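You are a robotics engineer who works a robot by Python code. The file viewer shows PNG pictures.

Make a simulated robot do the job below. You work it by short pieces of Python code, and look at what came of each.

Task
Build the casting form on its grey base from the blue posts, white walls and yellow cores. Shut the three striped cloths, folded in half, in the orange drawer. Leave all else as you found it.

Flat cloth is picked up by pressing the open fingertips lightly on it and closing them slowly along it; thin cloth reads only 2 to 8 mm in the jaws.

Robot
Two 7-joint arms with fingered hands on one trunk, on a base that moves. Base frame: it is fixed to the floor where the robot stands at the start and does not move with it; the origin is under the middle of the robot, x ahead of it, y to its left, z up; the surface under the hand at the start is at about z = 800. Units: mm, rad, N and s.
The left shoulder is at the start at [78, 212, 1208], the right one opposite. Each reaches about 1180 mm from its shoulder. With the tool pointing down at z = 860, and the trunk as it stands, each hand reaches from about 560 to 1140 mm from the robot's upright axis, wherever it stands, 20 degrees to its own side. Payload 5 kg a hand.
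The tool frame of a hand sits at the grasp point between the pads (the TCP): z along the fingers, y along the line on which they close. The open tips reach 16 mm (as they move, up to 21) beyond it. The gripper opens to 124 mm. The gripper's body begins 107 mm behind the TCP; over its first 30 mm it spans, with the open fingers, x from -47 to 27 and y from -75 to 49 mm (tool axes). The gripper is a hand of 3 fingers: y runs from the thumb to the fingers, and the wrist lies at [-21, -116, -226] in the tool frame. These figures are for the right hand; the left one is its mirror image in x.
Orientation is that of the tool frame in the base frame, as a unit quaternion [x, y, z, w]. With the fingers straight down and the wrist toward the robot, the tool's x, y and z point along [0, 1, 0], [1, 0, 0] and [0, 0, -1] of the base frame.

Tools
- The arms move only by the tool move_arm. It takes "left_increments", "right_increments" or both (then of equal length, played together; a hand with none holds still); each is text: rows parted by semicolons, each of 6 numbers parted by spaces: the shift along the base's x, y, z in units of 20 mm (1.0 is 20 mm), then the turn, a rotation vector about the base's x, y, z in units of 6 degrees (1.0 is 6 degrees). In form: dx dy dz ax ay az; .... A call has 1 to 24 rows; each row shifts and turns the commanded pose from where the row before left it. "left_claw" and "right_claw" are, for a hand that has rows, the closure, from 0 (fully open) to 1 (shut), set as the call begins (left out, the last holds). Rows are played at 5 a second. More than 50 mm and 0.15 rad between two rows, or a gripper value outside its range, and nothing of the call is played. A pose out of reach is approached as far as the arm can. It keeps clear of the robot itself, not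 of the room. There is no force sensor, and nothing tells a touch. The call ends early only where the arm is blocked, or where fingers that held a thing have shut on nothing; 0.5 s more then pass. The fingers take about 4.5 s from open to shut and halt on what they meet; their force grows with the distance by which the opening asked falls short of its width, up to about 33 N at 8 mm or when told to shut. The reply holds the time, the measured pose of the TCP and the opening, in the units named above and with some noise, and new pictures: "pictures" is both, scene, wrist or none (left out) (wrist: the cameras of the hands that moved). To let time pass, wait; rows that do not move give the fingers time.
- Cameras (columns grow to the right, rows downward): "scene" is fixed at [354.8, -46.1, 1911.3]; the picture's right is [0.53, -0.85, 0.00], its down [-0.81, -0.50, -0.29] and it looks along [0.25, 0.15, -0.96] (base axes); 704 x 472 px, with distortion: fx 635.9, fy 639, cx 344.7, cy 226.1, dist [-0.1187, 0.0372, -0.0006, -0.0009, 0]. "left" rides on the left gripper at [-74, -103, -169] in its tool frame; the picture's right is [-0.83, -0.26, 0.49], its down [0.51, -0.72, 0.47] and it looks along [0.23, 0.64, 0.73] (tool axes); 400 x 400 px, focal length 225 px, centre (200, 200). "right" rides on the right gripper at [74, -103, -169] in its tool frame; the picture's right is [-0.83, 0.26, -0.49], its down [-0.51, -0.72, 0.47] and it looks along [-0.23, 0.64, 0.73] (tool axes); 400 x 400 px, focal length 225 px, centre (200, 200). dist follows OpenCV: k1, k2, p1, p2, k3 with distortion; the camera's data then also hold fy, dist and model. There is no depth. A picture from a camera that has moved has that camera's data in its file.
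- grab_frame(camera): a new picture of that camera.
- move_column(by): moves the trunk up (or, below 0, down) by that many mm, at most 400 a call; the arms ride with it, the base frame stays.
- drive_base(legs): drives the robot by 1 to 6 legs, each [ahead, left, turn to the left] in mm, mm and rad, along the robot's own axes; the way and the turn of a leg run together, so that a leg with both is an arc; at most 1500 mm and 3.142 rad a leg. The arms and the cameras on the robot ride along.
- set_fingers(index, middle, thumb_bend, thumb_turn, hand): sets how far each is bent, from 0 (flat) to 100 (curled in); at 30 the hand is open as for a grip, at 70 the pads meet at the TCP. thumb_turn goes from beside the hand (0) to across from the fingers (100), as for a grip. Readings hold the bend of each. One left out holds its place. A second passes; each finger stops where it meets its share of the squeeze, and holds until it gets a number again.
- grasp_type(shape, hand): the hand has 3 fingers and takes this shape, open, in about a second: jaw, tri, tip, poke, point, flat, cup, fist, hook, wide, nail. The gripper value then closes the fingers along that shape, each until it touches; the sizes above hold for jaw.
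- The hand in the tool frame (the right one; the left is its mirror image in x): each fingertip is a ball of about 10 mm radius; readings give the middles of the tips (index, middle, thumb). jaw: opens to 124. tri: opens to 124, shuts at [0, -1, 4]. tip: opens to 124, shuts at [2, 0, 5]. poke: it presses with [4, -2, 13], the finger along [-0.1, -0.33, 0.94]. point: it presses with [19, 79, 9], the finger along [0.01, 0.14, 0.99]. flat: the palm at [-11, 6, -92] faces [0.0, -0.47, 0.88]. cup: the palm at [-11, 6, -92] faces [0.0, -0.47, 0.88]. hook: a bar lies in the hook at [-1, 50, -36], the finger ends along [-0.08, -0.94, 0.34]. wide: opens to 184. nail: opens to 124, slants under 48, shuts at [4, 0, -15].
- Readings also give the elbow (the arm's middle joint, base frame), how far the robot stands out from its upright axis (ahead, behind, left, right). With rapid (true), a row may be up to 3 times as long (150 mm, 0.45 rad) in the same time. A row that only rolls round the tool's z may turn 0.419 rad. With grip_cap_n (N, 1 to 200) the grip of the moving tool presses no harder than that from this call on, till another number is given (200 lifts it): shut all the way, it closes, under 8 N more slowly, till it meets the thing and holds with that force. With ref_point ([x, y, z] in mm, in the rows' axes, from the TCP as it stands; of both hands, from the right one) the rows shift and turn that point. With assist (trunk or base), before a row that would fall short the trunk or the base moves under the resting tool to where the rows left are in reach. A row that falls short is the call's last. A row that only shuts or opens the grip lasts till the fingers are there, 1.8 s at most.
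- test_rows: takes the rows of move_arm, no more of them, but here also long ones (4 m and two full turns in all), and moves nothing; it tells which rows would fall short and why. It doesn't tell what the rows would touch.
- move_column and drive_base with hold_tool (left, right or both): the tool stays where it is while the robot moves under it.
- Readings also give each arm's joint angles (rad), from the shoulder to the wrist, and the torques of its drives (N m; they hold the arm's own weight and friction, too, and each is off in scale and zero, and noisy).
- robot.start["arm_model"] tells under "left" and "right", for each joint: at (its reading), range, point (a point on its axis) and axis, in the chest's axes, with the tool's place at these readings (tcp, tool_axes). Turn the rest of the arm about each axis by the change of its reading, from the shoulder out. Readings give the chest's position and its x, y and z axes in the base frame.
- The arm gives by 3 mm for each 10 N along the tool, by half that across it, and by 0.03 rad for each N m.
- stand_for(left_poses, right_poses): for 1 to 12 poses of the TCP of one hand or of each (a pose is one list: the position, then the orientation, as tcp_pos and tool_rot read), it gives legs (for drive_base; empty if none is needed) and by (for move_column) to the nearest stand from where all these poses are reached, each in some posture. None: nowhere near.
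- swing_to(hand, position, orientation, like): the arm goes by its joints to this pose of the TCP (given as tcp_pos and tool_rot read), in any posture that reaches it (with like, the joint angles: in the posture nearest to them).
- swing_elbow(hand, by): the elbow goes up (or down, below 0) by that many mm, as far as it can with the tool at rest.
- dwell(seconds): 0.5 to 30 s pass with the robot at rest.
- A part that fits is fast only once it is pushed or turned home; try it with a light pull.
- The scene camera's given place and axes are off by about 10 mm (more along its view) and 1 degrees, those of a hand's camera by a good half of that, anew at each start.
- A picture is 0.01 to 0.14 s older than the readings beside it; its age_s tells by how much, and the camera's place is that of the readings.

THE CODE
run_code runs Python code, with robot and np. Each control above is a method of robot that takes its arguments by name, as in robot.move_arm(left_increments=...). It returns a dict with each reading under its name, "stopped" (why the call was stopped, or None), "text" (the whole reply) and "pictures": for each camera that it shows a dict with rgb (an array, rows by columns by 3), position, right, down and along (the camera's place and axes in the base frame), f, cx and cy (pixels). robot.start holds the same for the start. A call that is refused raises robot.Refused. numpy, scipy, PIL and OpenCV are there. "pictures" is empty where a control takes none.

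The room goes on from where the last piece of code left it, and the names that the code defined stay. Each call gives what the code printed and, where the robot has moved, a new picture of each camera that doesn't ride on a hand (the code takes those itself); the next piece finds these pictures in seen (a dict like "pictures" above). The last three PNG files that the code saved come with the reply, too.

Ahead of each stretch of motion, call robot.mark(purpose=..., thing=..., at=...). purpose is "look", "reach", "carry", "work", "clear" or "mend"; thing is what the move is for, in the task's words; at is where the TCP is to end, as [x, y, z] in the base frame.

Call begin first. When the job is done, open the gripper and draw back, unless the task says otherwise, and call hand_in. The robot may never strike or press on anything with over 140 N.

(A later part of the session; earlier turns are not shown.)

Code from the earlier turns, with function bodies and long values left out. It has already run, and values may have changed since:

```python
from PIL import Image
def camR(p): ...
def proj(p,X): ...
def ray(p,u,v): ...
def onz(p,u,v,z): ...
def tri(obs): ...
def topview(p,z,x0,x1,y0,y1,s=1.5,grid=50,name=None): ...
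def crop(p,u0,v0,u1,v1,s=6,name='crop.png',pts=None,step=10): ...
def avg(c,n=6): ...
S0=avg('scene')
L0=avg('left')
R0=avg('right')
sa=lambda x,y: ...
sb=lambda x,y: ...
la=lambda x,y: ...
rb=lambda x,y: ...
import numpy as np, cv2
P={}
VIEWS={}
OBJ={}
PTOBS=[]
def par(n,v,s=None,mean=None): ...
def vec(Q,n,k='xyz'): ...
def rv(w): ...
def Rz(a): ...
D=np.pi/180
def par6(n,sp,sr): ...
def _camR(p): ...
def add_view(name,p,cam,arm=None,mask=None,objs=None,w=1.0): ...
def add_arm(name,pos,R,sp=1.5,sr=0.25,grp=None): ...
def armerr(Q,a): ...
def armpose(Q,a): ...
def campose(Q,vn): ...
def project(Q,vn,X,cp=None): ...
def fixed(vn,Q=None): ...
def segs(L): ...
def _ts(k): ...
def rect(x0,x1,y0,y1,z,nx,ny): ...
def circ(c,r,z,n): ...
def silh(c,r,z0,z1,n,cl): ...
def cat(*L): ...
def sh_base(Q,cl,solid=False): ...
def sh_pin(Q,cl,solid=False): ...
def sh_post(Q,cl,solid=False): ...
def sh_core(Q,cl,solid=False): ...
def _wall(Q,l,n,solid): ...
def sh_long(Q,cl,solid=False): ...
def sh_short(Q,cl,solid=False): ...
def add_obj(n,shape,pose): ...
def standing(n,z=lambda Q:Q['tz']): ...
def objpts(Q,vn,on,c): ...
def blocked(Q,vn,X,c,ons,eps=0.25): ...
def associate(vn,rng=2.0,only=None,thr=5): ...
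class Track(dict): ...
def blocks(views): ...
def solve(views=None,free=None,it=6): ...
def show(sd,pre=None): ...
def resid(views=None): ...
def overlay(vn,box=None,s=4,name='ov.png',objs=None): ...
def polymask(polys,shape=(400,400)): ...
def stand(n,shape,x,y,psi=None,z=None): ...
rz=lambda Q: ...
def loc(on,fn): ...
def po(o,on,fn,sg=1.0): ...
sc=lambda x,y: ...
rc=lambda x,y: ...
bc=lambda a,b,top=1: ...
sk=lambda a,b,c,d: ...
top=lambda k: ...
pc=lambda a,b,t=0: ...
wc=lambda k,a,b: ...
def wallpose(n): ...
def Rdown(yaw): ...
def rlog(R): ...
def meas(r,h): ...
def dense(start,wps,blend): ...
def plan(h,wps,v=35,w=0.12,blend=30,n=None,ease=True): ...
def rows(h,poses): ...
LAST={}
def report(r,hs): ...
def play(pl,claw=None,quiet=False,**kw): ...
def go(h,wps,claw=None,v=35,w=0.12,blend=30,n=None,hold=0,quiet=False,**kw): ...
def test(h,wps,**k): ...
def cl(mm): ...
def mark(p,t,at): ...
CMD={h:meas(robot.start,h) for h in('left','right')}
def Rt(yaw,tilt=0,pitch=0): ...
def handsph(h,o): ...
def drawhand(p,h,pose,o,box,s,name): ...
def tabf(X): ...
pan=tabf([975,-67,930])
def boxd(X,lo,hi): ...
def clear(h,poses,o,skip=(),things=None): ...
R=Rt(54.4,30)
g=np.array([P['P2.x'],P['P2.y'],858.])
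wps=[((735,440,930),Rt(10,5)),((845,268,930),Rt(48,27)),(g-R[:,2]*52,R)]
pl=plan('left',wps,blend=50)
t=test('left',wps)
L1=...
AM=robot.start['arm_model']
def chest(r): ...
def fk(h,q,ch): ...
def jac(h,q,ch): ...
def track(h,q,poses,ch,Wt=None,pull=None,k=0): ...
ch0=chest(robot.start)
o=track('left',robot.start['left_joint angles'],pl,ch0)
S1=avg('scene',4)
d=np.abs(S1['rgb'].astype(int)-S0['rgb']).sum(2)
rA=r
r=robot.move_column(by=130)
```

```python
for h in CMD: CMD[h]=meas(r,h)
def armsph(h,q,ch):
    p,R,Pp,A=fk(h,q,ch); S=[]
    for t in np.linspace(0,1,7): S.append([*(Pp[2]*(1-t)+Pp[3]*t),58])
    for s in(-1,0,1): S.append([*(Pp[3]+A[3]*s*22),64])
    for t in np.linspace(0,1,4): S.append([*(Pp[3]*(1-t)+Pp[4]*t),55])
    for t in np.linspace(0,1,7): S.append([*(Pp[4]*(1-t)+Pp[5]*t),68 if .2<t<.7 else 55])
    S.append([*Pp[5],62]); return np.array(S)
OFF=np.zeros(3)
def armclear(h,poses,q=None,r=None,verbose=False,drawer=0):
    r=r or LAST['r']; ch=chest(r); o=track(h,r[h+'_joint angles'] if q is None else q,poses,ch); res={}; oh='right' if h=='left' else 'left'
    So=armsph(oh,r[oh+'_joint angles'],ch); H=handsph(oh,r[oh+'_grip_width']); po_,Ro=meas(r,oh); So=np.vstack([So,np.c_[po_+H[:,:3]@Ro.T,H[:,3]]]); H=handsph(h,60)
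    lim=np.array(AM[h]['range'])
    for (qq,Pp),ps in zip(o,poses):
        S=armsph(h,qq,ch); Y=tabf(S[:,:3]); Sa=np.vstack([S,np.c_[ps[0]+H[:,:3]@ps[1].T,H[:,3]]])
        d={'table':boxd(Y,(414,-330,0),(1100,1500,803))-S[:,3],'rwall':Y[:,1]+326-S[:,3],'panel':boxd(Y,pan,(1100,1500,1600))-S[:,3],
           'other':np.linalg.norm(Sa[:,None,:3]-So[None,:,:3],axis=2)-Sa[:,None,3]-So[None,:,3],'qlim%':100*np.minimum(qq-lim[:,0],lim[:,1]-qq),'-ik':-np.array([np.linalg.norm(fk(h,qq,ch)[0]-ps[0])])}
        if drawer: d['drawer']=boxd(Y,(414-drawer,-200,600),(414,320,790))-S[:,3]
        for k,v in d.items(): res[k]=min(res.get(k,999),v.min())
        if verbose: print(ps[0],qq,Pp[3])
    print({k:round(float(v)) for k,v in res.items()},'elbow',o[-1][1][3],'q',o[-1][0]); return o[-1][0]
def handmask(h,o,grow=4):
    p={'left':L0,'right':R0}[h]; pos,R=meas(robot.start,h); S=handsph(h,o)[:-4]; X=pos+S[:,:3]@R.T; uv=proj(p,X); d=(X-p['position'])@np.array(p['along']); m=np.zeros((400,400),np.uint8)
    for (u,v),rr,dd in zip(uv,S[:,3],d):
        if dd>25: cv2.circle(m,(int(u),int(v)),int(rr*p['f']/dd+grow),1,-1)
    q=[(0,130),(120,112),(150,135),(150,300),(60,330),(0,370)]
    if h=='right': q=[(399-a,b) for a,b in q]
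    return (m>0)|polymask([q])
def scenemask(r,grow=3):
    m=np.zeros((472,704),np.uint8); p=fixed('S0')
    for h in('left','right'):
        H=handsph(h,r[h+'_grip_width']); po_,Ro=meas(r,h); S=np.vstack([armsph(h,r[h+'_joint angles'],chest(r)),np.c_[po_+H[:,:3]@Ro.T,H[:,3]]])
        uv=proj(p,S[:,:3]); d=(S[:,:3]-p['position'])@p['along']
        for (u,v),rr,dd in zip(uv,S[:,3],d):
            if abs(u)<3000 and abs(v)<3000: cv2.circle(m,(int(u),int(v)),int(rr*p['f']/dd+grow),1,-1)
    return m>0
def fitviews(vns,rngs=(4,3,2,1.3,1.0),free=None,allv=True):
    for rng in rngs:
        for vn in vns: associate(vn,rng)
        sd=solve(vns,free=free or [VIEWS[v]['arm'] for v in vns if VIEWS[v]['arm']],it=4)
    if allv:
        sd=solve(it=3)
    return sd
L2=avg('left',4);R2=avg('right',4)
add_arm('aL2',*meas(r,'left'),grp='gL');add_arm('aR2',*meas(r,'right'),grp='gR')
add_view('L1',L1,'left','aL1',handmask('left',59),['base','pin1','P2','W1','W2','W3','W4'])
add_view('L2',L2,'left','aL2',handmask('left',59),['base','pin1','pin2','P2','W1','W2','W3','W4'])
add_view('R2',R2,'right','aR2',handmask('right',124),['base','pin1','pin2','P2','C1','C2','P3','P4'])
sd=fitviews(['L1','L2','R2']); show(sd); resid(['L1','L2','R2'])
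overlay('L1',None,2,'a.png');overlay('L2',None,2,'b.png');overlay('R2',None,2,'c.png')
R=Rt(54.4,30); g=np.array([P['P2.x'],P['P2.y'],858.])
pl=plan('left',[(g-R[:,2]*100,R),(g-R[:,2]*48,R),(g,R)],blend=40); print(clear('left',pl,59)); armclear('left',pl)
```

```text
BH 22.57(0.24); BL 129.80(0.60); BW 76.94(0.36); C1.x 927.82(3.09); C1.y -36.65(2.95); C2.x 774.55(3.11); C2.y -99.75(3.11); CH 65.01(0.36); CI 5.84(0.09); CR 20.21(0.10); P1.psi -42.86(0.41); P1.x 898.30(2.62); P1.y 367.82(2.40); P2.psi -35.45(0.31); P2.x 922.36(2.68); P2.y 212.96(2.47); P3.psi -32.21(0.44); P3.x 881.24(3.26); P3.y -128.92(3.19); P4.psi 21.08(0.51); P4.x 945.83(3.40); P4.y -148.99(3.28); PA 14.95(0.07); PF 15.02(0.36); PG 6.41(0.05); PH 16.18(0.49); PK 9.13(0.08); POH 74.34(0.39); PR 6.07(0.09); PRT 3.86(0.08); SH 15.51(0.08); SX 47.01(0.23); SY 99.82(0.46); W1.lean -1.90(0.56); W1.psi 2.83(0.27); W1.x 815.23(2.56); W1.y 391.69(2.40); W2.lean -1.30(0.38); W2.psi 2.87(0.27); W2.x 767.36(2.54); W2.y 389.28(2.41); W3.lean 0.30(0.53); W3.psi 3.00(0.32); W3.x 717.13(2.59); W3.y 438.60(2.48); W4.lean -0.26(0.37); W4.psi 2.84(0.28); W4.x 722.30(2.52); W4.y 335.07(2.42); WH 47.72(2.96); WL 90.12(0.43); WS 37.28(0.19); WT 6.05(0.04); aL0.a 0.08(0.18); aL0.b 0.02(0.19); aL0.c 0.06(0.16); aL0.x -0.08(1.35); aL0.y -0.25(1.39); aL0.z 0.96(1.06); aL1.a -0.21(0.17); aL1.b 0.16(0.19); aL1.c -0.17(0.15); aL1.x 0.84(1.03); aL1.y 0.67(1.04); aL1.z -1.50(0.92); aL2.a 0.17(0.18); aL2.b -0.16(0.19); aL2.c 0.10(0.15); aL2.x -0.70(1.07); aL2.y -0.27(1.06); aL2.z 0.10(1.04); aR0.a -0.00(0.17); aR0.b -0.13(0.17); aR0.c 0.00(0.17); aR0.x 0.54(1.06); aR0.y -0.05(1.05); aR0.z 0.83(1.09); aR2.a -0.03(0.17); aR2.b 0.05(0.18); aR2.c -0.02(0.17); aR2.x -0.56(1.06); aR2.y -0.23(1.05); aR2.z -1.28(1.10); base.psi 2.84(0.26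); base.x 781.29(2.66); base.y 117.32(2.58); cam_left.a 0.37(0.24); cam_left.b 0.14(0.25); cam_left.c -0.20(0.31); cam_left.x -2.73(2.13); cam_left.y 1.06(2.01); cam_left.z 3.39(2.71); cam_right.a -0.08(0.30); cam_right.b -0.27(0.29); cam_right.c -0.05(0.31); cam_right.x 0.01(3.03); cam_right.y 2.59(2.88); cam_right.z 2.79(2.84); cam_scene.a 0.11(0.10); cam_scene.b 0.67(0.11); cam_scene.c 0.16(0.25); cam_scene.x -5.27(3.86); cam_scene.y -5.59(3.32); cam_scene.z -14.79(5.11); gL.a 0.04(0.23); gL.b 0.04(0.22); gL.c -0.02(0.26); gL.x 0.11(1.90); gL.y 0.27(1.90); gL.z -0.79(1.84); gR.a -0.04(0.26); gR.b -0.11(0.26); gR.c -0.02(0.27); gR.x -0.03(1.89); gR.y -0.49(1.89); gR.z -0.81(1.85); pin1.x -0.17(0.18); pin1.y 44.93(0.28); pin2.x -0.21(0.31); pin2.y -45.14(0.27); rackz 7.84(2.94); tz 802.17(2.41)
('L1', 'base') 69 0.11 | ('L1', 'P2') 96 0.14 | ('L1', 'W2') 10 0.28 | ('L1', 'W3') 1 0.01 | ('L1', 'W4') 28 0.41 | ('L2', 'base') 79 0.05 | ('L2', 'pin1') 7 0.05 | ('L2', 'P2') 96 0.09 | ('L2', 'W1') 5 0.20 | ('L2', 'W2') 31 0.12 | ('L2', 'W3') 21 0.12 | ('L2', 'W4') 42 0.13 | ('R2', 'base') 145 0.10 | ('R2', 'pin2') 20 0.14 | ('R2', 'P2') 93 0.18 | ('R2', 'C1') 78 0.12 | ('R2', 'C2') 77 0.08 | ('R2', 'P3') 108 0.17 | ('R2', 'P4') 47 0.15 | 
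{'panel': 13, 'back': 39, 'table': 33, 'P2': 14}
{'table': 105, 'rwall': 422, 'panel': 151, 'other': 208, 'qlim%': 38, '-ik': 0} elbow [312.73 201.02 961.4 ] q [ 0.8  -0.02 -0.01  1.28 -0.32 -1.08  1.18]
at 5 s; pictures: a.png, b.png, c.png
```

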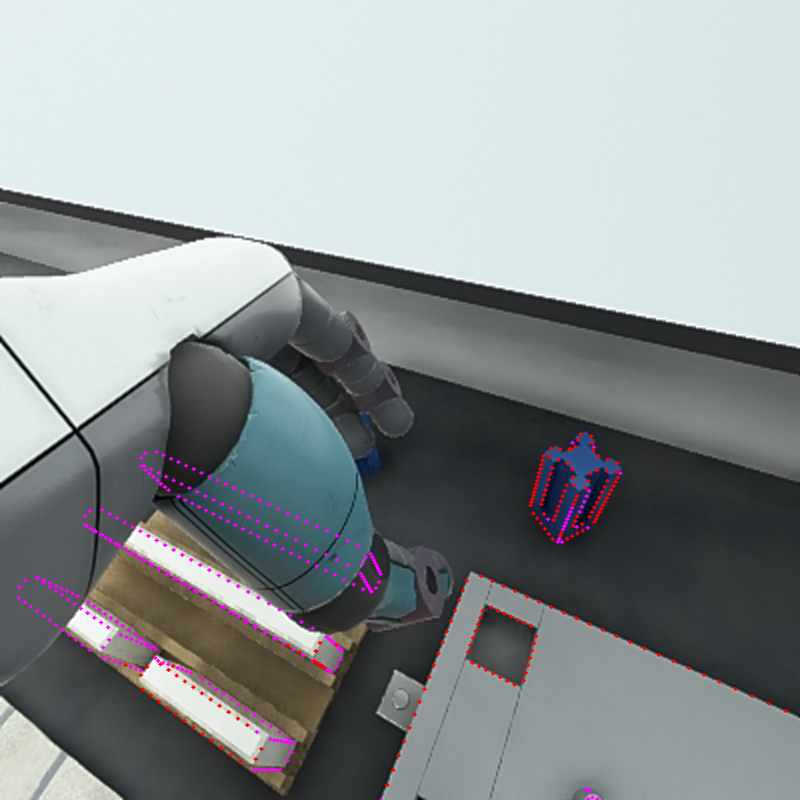

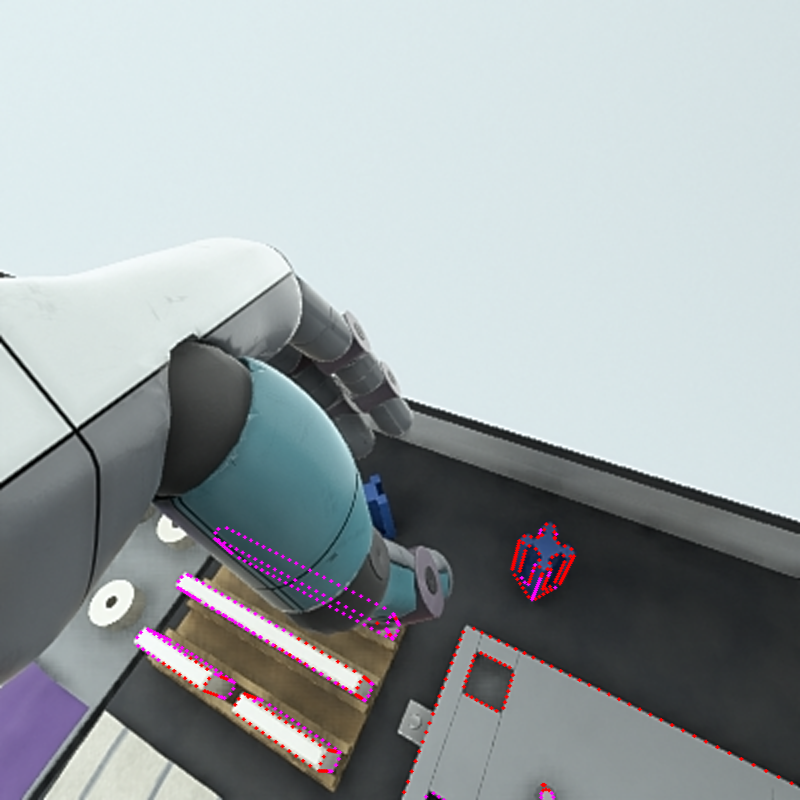

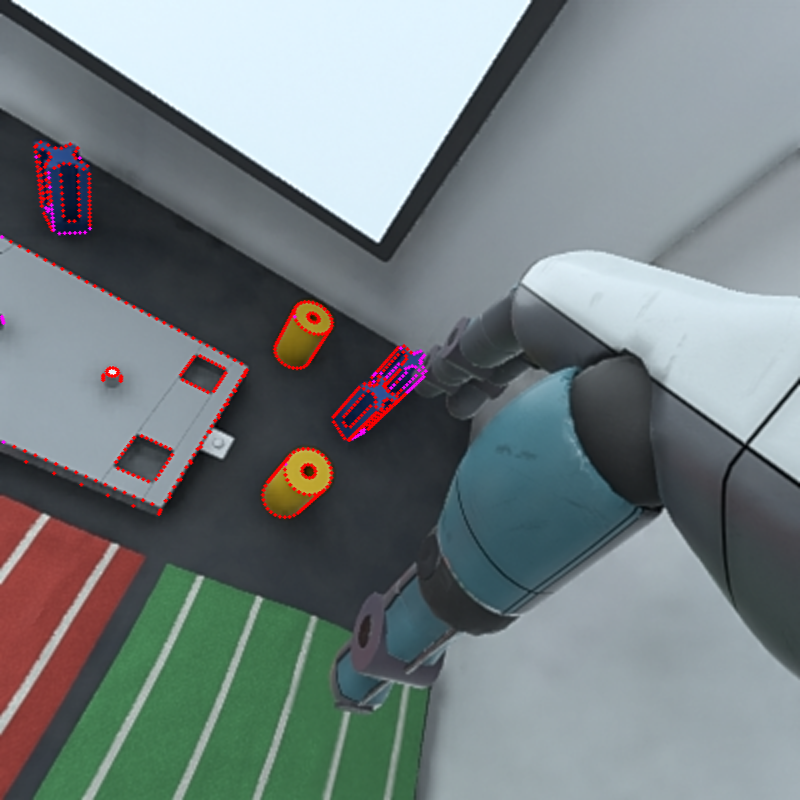

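```python
Sf=fixed('S0')
c1=tri([(Sf,547.9,99.2),(fixed('R0'),226.8,62.7),(fixed('R2'),191,123)]);c2=tri([(Sf,554.5,106.2),(fixed('R0'),229.2,77.8),(fixed('R2'),193,131)]); print(tabf(c1[0]),c1[1],tabf(c2[0]),c2[1])
o_,d_=ray(fixed('L1'),399.5,186.6); o_=tabf(o_);d_=tabf(d_); print('L1 edge',o_+d_*(c2[0][2]-o_[2])/d_[2])
print([tabf(onz(Sf,u,v,P['tz'])) for u,v in((641,170),(509,461),(124,240))])
pan=np.array([min(tabf(c1[0])[0],tabf(c2[0])[0]),tabf(c2[0])[1]-2,c2[0][2]-2])
def toldfor(pos,R,a):
    t,E=armerr(P,a); return np.array(pos)-t,E.T@R
R=Rt(P['P2.psi']+90,30); g=np.array([P['P2.x'],P['P2.y'],P['tz']+54])
wps=[(g-R[:,2]*105,R),(g-R[:,2]*45,R)]
pl=plan('left',wps,blend=40); print(clear('left',pl+[(g,R)],59))
mark('reach','blue post',g)
r=go('left',wps,blend=40,v=30)
L3=avg('left',4); add_arm('aL3',*meas(r,'left'),grp='gL'); add_view('L3',L3,'left','aL3',handmask('left',59,0),['base','pin1','pin2','P2','W2','W4'])
sd=fitviews(['L3']); show(sd,['aL','gL','cam_left','P2','tz']); overlay('L3',None,3,'a.png')
```

```text
[ 973.79 -103.4   949.86] [np.float64(1.455043705674667), np.float64(1.6638201551143983), np.float64(3.1171898685842616)] [ 978.   -118.38  933.27] [np.float64(0.23191469453979946), np.float64(0.5545696665878971), np.float64(0.6679473102579093)]
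L1 edge [976.51  89.44 933.27]
[array([1020.2 , -330.53,  802.17]), array([ 415.8 , -329.31,  802.17]), array([417.12, 463.79, 802.17])]
{'panel': 19, 'back': 40, 'table': 32, 'P2': 14}
t=7.5 left pos [903.4 227.2 899. ] err [-0.63  1.2   3.86] rot [-0.08  0.09 -0.14] w 59.1 elbow [311.1, 302.1, 972.8]
   q [0.805, 0.211, -0.279, 1.401, -0.112, -1.229, 1.377] tq [29.07, 4.03, 7.82, 12.45, -0.84, 1.2, 0.32] tips [[-7.6, 39.2, 5.3], [14.6, 39.4, 5.4], [0.4, -39.5, 4.3]]
P2.psi -35.41(0.29); P2.x 922.82(2.55); P2.y 212.68(2.36); aL0.a 0.10(0.18); aL0.b 0.03(0.19); aL0.c 0.05(0.14); aL0.x -0.00(1.34); aL0.y -0.16(1.38); aL0.z 0.99(1.01); aL1.a -0.22(0.16); aL1.b 0.20(0.18); aL1.c -0.18(0.13); aL1.x 0.83(0.83); aL1.y 0.23(0.82); aL1.z -1.48(0.79); aL2.a 0.16(0.17); aL2.b -0.12(0.18); aL2.c 0.09(0.13); aL2.x -0.76(0.92); aL2.y -0.66(0.88); aL2.z 0.19(0.95); aL3.a 0.00(0.18); aL3.b -0.10(0.20); aL3.c 0.02(0.13); aL3.x -0.00(0.98); aL3.y 0.77(0.99); aL3.z -0.15(0.88); cam_left.a 0.35(0.22); cam_left.b 0.08(0.24); cam_left.c -0.20(0.30); cam_left.x -2.92(2.01); cam_left.y 0.75(1.91); cam_left.z 3.64(2.68); gL.a 0.06(0.23); gL.b 0.01(0.21); gL.c -0.02(0.26); gL.x 0.10(1.89); gL.y 0.31(1.89); gL.z -0.79(1.83); tz 802.11(2.39)
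at 8 s; pictures: scene, a.png
```

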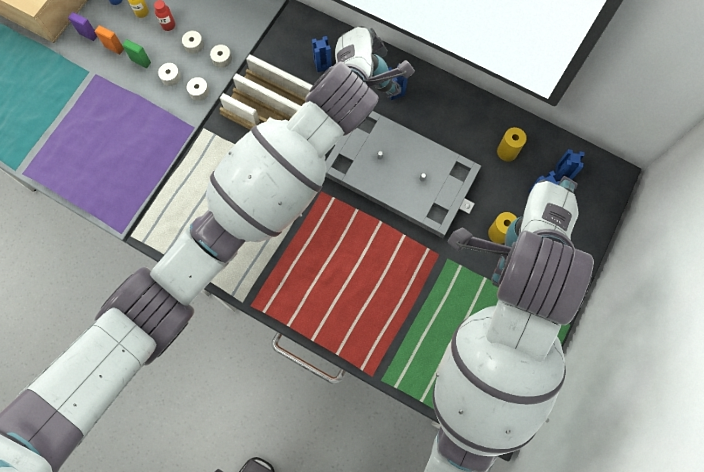

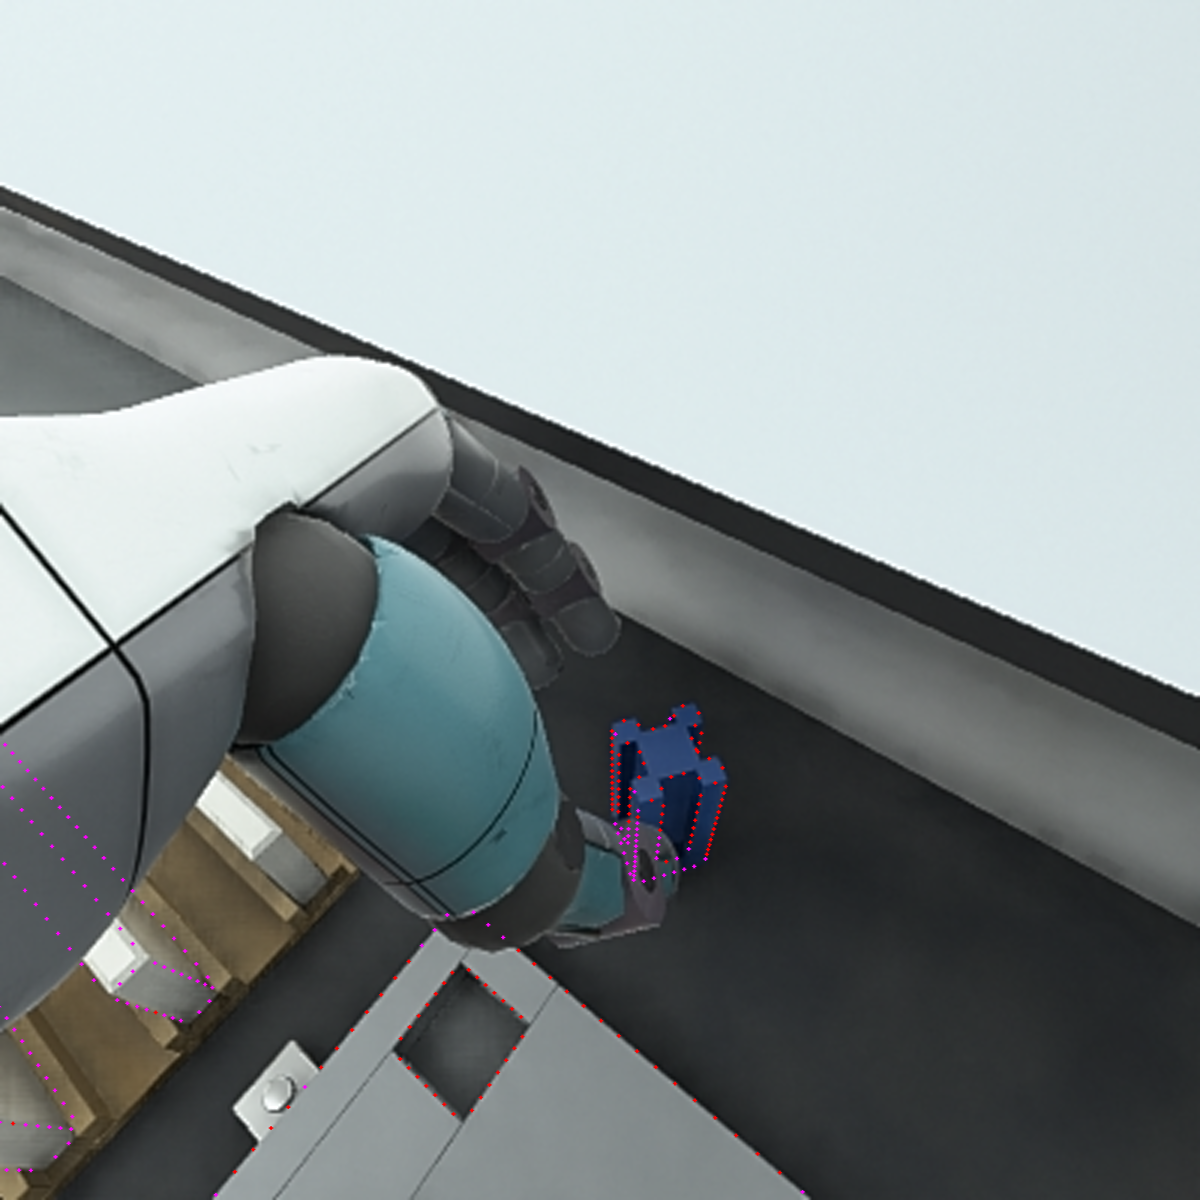

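```python
CMD['left']=meas(r,'left')
def tipsov(vn,r,h,box=(150,160,270,330),s=7,name='a.png'):
    pos,R=armpose(P,VIEWS[vn]['arm']); X=pos+np.array(r[h+'_fingertips'])@R.T; uv=project(P,vn,X); c,Rc=campose(P,vn); d=(X-c)@Rc[2]
    im=VIEWS[vn]['p']['rgb']; im=(255*(im/255.)**.6).astype(np.uint8)
    cc=crop(im,*box,s,None)
    for (u,v),dd in zip(uv,d): cv2.circle(cc,(int((u-box[0]+.5)*s),int((v-box[1]+.5)*s)),int(10*224.6/dd*s),(255,0,0),1,cv2.LINE_AA)
    Image.fromarray(cc).save(name)
tipsov('L3',r,'left'); tipsov('L0',robot.start,'left',(140,130,280,370),5,'b.png'); tipsov('R2',r,'right',(140,130,280,370),5,'c.png')
```

```text
at 8 s; pictures: a.png, b.png, c.png
```

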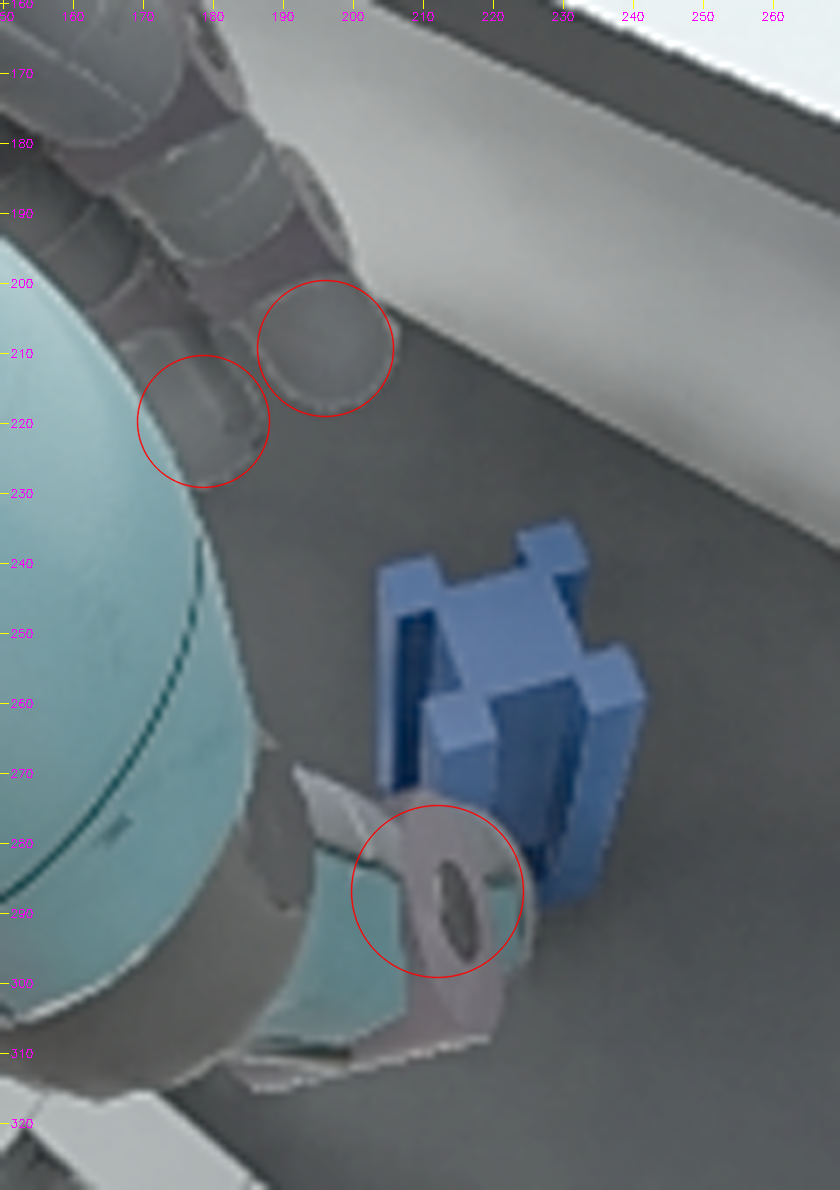

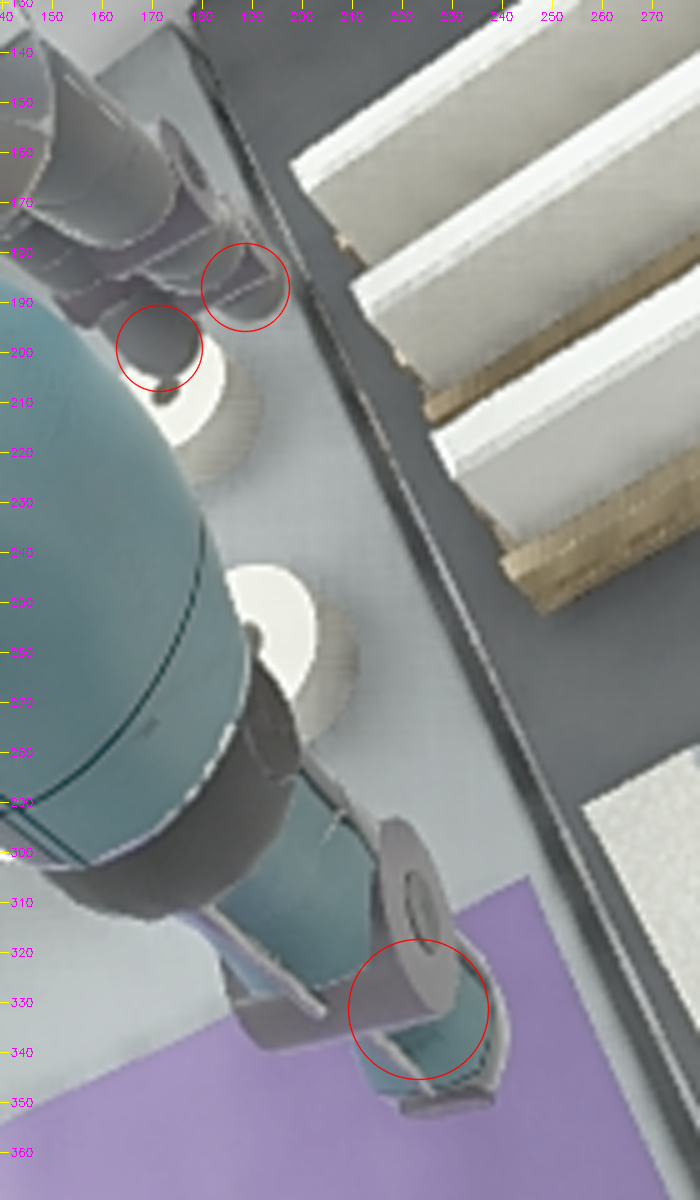

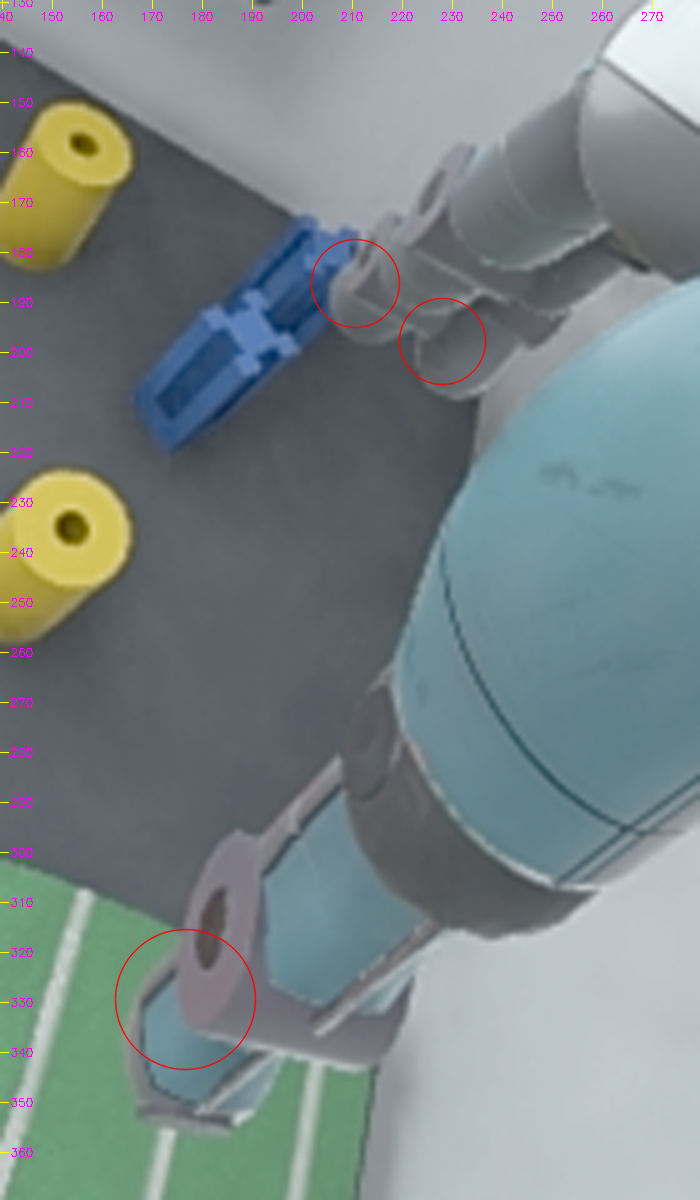

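```python
def tipobs(vn,tip,uv,sg=1.5):
    a=VIEWS[vn]['arm']; PTOBS.append((vn,lambda Q:(lambda pr:pr[0]+pr[1]@np.array(tip))(armpose(Q,a)),np.array(uv),sg))
tipobs('L0',robot.start['left_fingertips'][1],(170.8,196.8)); tipobs('R2',robot.start['right_fingertips'][1],(231.5,200.3)); tipobs('L3',r['left_fingertips'][0],(196.5,208.8))
VIEWS['L3']['mask']=polymask([[(0,130),(125,112),(155,135),(205,185),(210,220),(188,235),(190,265),(215,270),(229,285),(226,313),(160,320),(60,290),(0,350)]]); associate('L3',1.0)
sd=solve(); show(sd,['aL3','gL','cam_left','cam_right','P2','tz'])
x0=Rdown(P['P2.psi']+90)[:,0]
g=np.array([P['P2.x'],P['P2.y'],P['tz']+57])+1.0*x0; R=Rt(P['P2.psi']+90,30)
gt,Rg=toldfor(g,R,'aL3'); print(gt)
r=go('left',[(gt,Rg)],v=16,claw=cl(52))
r=go('left',[(gt,Rg)],claw=1.0,n=1,hold=5,grip_cap_n=25)
L4=avg('left',4); S4=avg('scene',4); crop(L4,130,160,290,340,6,'a.png'); crop(S4,330,20,450,130,8,'b.png')
```

```text
P2.psi -35.40(0.27); P2.x 923.08(2.23); P2.y 214.29(1.88); aL3.a 0.08(0.18); aL3.b -0.08(0.20); aL3.c 0.06(0.13); aL3.x -0.08(0.93); aL3.y 1.10(0.93); aL3.z 0.24(0.84); cam_left.a 0.32(0.22); cam_left.b 0.11(0.23); cam_left.c -0.19(0.30); cam_left.x -3.06(1.35); cam_left.y 1.53(1.31); cam_left.z 5.13(2.48); cam_right.a -0.13(0.29); cam_right.b -0.21(0.28); cam_right.c -0.04(0.31); cam_right.x -2.30(1.92); cam_right.y 0.89(1.81); cam_right.z 3.63(2.67); gL.a 0.07(0.23); gL.b 0.03(0.21); gL.c -0.02(0.26); gL.x 0.34(1.82); gL.y 1.09(1.79); gL.z -0.43(1.74); tz 801.55(2.10)
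[922.01 212.69 858.74]
t=8.9 left pos [922.1 213.2 858.6] err [ 0.09  0.51 -0.14] rot [0.1  0.06 0.22] w 49.8 elbow [323.0, 301.0, 982.0]
   q [0.84, 0.213, -0.358, 1.274, -0.119, -1.145, 1.468] tq [31.31, 2.79, 8.59, 12.33, -1.04, 1.2, 0.39] tips [[-7.8, 34.8, 4.5], [15.0, 35.0, 4.8], [1.1, -37.2, 4.0]]
t=11.5 left pos [922.2 212.9 859. ] err [0.19 0.21 0.26] rot [0.1  0.06 0.22] w 21.4 elbow [323.0, 299.9, 982.0]
   q [0.84, 0.213, -0.358, 1.274, -0.119, -1.145, 1.468] tq [30.83, 3.13, 8.44, 12.67, -1.0, 1.24, 0.41] tips [[-8.0, 19.4, 4.8], [16.1, 20.0, 4.1], [0.8, -22.5, 3.1]]
at 12 s; pictures: scene, a.png, b.png
```

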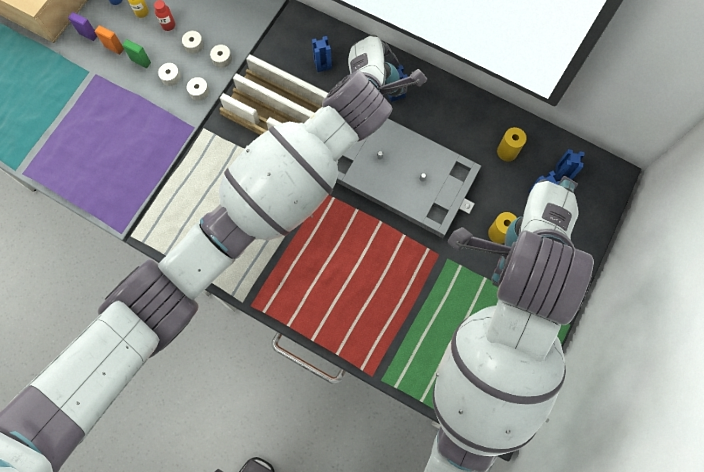

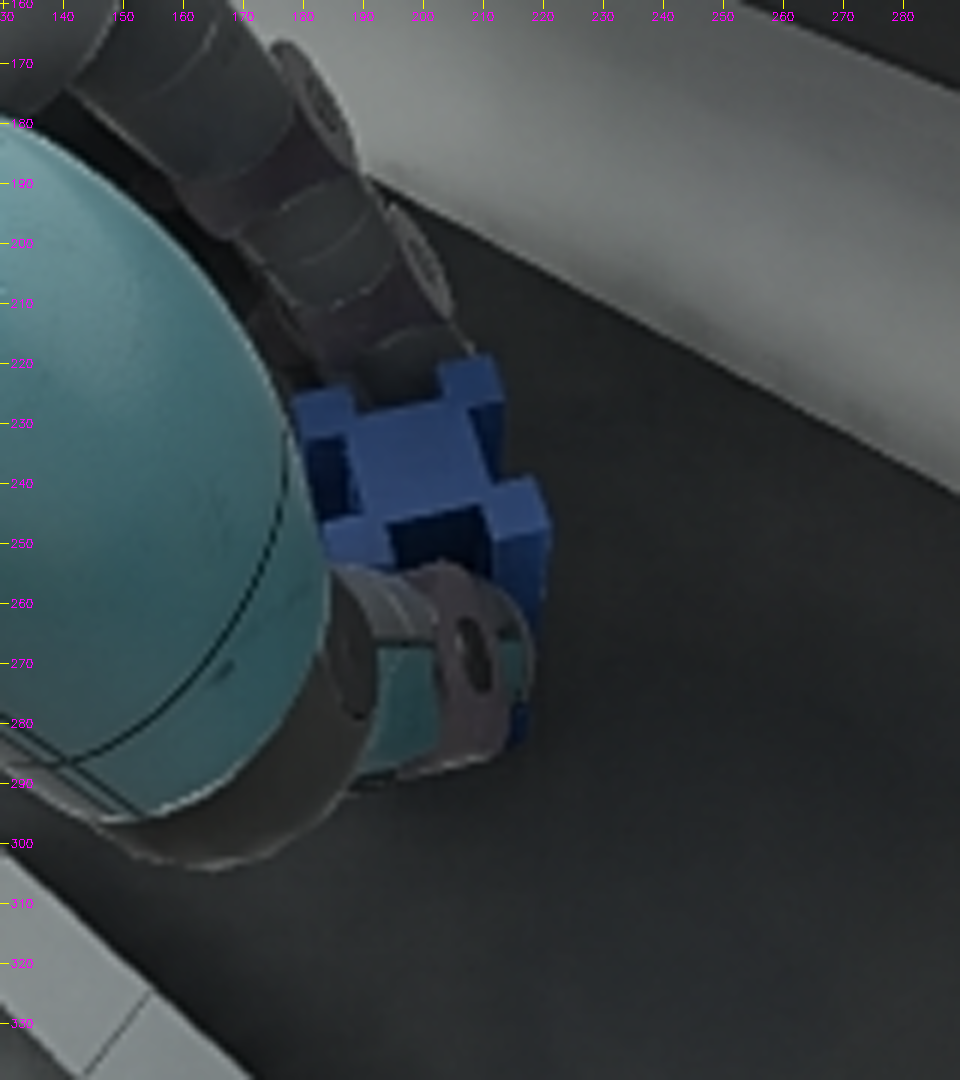

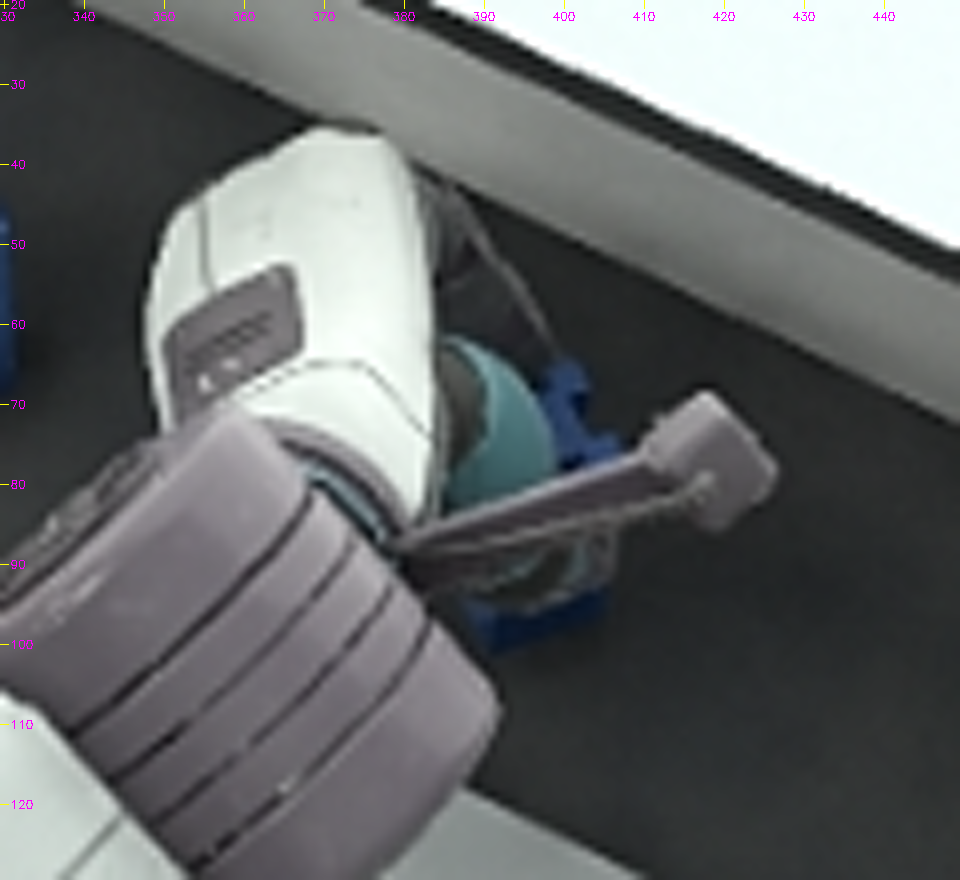

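```python
R4=avg('right',4); rB=r
add_arm('aL4',*meas(r,'left'),grp='gL'); add_arm('aR4',*meas(r,'right'),grp='gR')
HELD={}
def hold(n,shape,arm,world,sp=3,sr=4):
    # object fixed in the hand; HELD[n]['arm'][view] tells the hand's pose for each view
    pos,R=armpose(P,arm); o,Ro=world
    HELD[n]=dict(o=(o-pos)@R,R=R.T@Ro,arm={},piv=(pos-o)@Ro); par6(n,sp,sr)
    def pose(Q,vn=None,n=n):
        H=HELD[n]; pos,R=armpose(Q,H['arm'].get(vn,H.get('cur')))
        Rw=R@H['R']; ow=pos+R@H['o']; E=rv(vec(Q,n,'abc')*D)
        return ow+Rw@(vec(Q,n)+H['piv']-E@H['piv']),Rw@E
    HELD[n]['cur']=arm; add_obj(n,shape,pose)
hold('h2',sh_post,'aL4',OBJ['P2']['pose'](P))
def colormask(p,kind,grow=2):
    a=cv2.GaussianBlur(p['rgb'].astype(np.float32),(0,0),.6); r_,g_,b_=a[...,0],a[...,1],a[...,2]
    m={'blue':(b_>1.45*g_)&(b_>1.7*r_)&(b_>22),'yellow':(r_>1.6*b_)&(g_>1.4*b_)&(r_>40),'teal':(g_>1.25*r_)&(b_>1.25*r_)&(b_<1.35*g_)}[kind]
    return cv2.dilate(m.astype(np.uint8),np.ones((2*grow+1,2*grow+1),np.uint8))>0
mLpost=polymask([[(0,130),(125,112),(155,135),(195,190),(208,214),(200,218),(178,221),(181,240),(185,251),(206,251),(219,263),(221,274),(214,288),(190,295),(165,307),(60,290),(0,350)]])
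add_view('L4',L4,'left','aL4',mLpost,['base','h2','W2','W1']); 
add_view('R4',R4,'right','aR4',handmask('right',124),['base','pin2','C1','C2','P3','P4','h2'])
add_view('S4',S4,'scene',None,polymask([[(340,30),(385,35),(399,62),(397,72),(400,79),(430,65),(430,90),(408,90),(404,95),(386,96),(380,100),(395,110),(340,150)]],(472,704)),['h2'])
for vn in('L4','R4','S4'): HELD['h2']['arm'][vn]='aL4'
crop(R4,0,50,70,130,10,'c.png')
sd=fitviews(['L4','R4','S4'],free=['aL4','aR4','h2'],rngs=(3,3,2,1.5,1.2,1),allv=False); show(sd); resid(['L4','R4','S4'])
o,Ro=OBJ['h2']['pose'](P); print(o,rlog(Ro)/D,Ro[:,2])
overlay('L4',(150,190,260,310),8,'a.png'); overlay('R4',(0,50,70,130),10,'b.png'); overlay('S4',(370,50,430,110),12,'c.png')
```

```text
aL4.a -0.00(0.20); aL4.b -0.04(0.19); aL4.c 0.08(0.07); aL4.x -0.23(0.12); aL4.y 1.72(0.19); aL4.z -0.19(0.45); aR4.a -0.09(0.07); aR4.b -0.07(0.08); aR4.c -0.06(0.03); aR4.x 0.32(0.28); aR4.y -0.12(0.31); aR4.z 0.68(0.34); h2.a -0.77(0.49); h2.b 0.52(0.30); h2.c -0.72(0.36); h2.x 0.56(0.17); h2.y -4.41(0.47); h2.z 0.22(0.73)
('L4', 'base') 56 0.09 | ('L4', 'h2') 28 0.15 | ('R4', 'base') 145 0.08 | ('R4', 'pin2') 20 0.06 | ('R4', 'C1') 78 0.13 | ('R4', 'C2') 77 0.08 | ('R4', 'P3') 103 0.26 | ('R4', 'P4') 48 0.14 | ('R4', 'h2') 60 0.18 | ('S4', 'h2') 19 0.06 | 
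[919.93 211.77 801.57] [ -0.57   0.7  -36.04] [0.01 0.01 1.  ]
at 12 s; pictures: a.png, b.png, c.png
```

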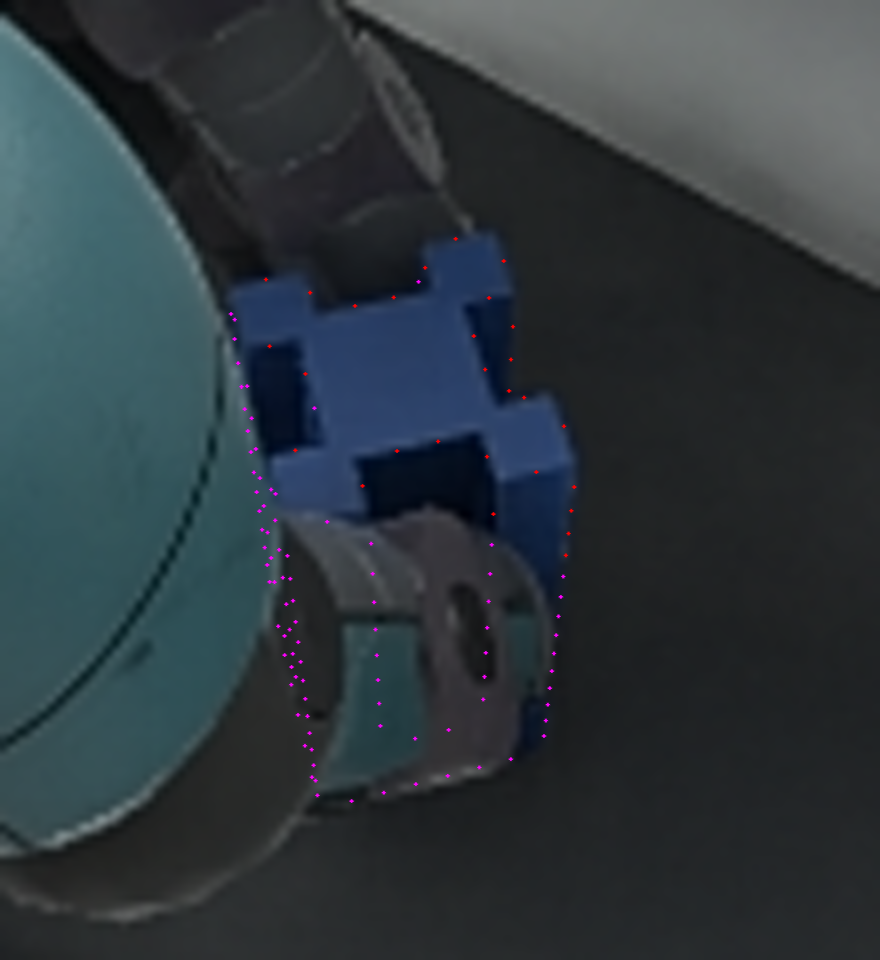

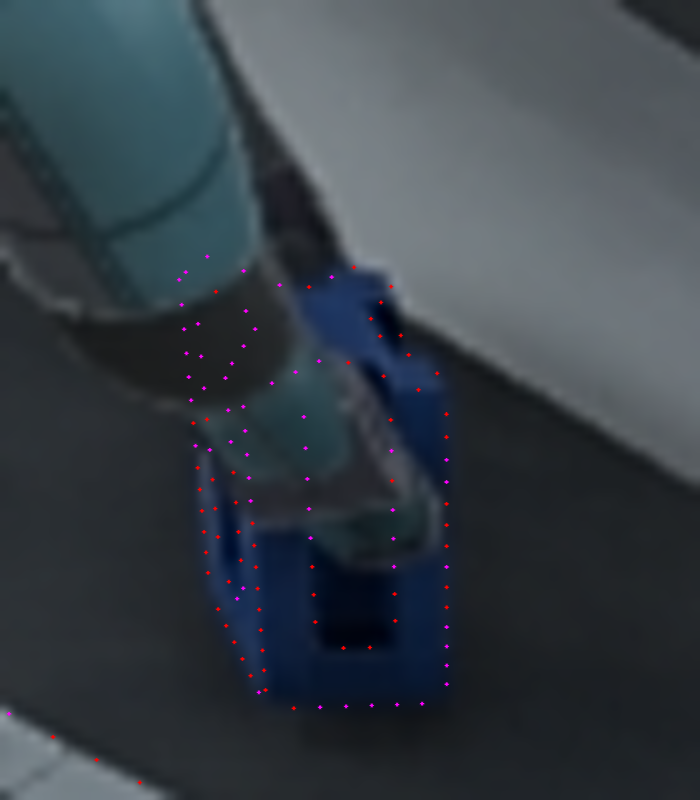

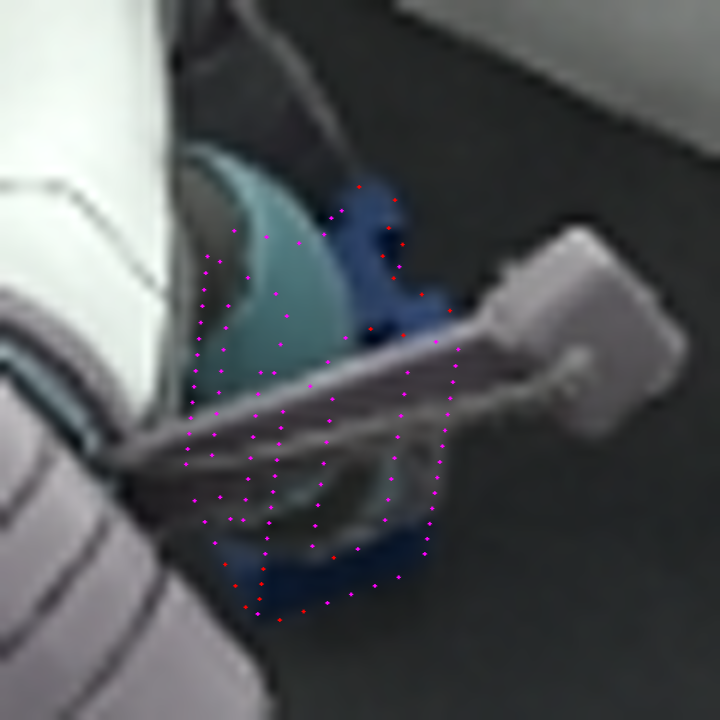

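```python
def handfor(n,o_t,R_t,arm=None):
    arm=arm or HELD[n]['cur']; HELD[n]['cur']=arm
    o,Ro=OBJ[n]['pose'](P,None); pos,R=armpose(P,arm); E=R_t@Ro.T
    return toldfor(o_t+E@(pos-o),E@R,arm)
def basept(x,y,dz=0): return loc('base',lambda Q:(x,y,Q['BH']+dz))(P)
def socket(a,b,dz=0): return basept(a*P['SX'],b*P['SY'],dz)
def nearyaw(n,step=90,want=None):
    R=OBJ[n]['pose'](P,None)[1]; cur=np.degrees(np.arctan2(R[1,0],R[0,0]))
    hy=armpose(P,HELD[n]['cur'])[1][:,1]; hy=np.degrees(np.arctan2(hy[1],hy[0]))
    c=cur+((P['base.psi'] if want is None else want)-hy)
    return P['base.psi']+step*np.round((c-P['base.psi'])/step)
Rp=Rz(nearyaw('h2')*D); tgt=handfor('h2',socket(1,1,5),Rp); print(tgt[0])
p0=CMD['left'][0]
wps=[(p0+[-14,4,36],None),(tgt[0]+[8,0,5],tgt[1]),tgt]
pl=plan('left',wps,v=22,blend=20); print(len(pl),clear('left',pl,25,skip=['P2'])); armclear('left',pl)
mark('carry','blue post',tgt[0])
r=go('left',wps,v=22,blend=20)
L5=avg('left',6);S5=avg('scene',6);R5=avg('right',6)
Image.fromarray(L5['rgb']).resize((1000,1000),Image.LANCZOS).save('a.png');crop(S5,310,60,420,170,8,'b.png');crop(R5,0,60,100,200,7,'c.png')
```

```text
[827.77 218.98 886.57]
11 {'panel': 20}
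{'table': 124, 'rwall': 422, 'panel': 158, 'other': 224, 'qlim%': 62, '-ik': 0} elbow [ 274.34  446.53 1011.57] q [ 0.79  0.54 -0.42  1.43  0.89 -0.97  0.48]
t=14.1 left pos [827.7 218.7 886.2] err [-0.07 -0.28 -0.37] rot [0.09 0.1  0.38] w 21.4 elbow [274.0, 444.8, 1010.0]
   q [0.785, 0.539, -0.419, 1.438, 0.876, -0.97, 0.492] tq [27.84, 10.66, 16.76, 10.64, 0.26, 1.41, 0.33] tips [[-8.0, 19.4, 4.8], [16.1, 20.0, 4.1], [0.8, -22.5, 3.1]]
at 14 s; pictures: scene, a.png, b.png, c.png
```

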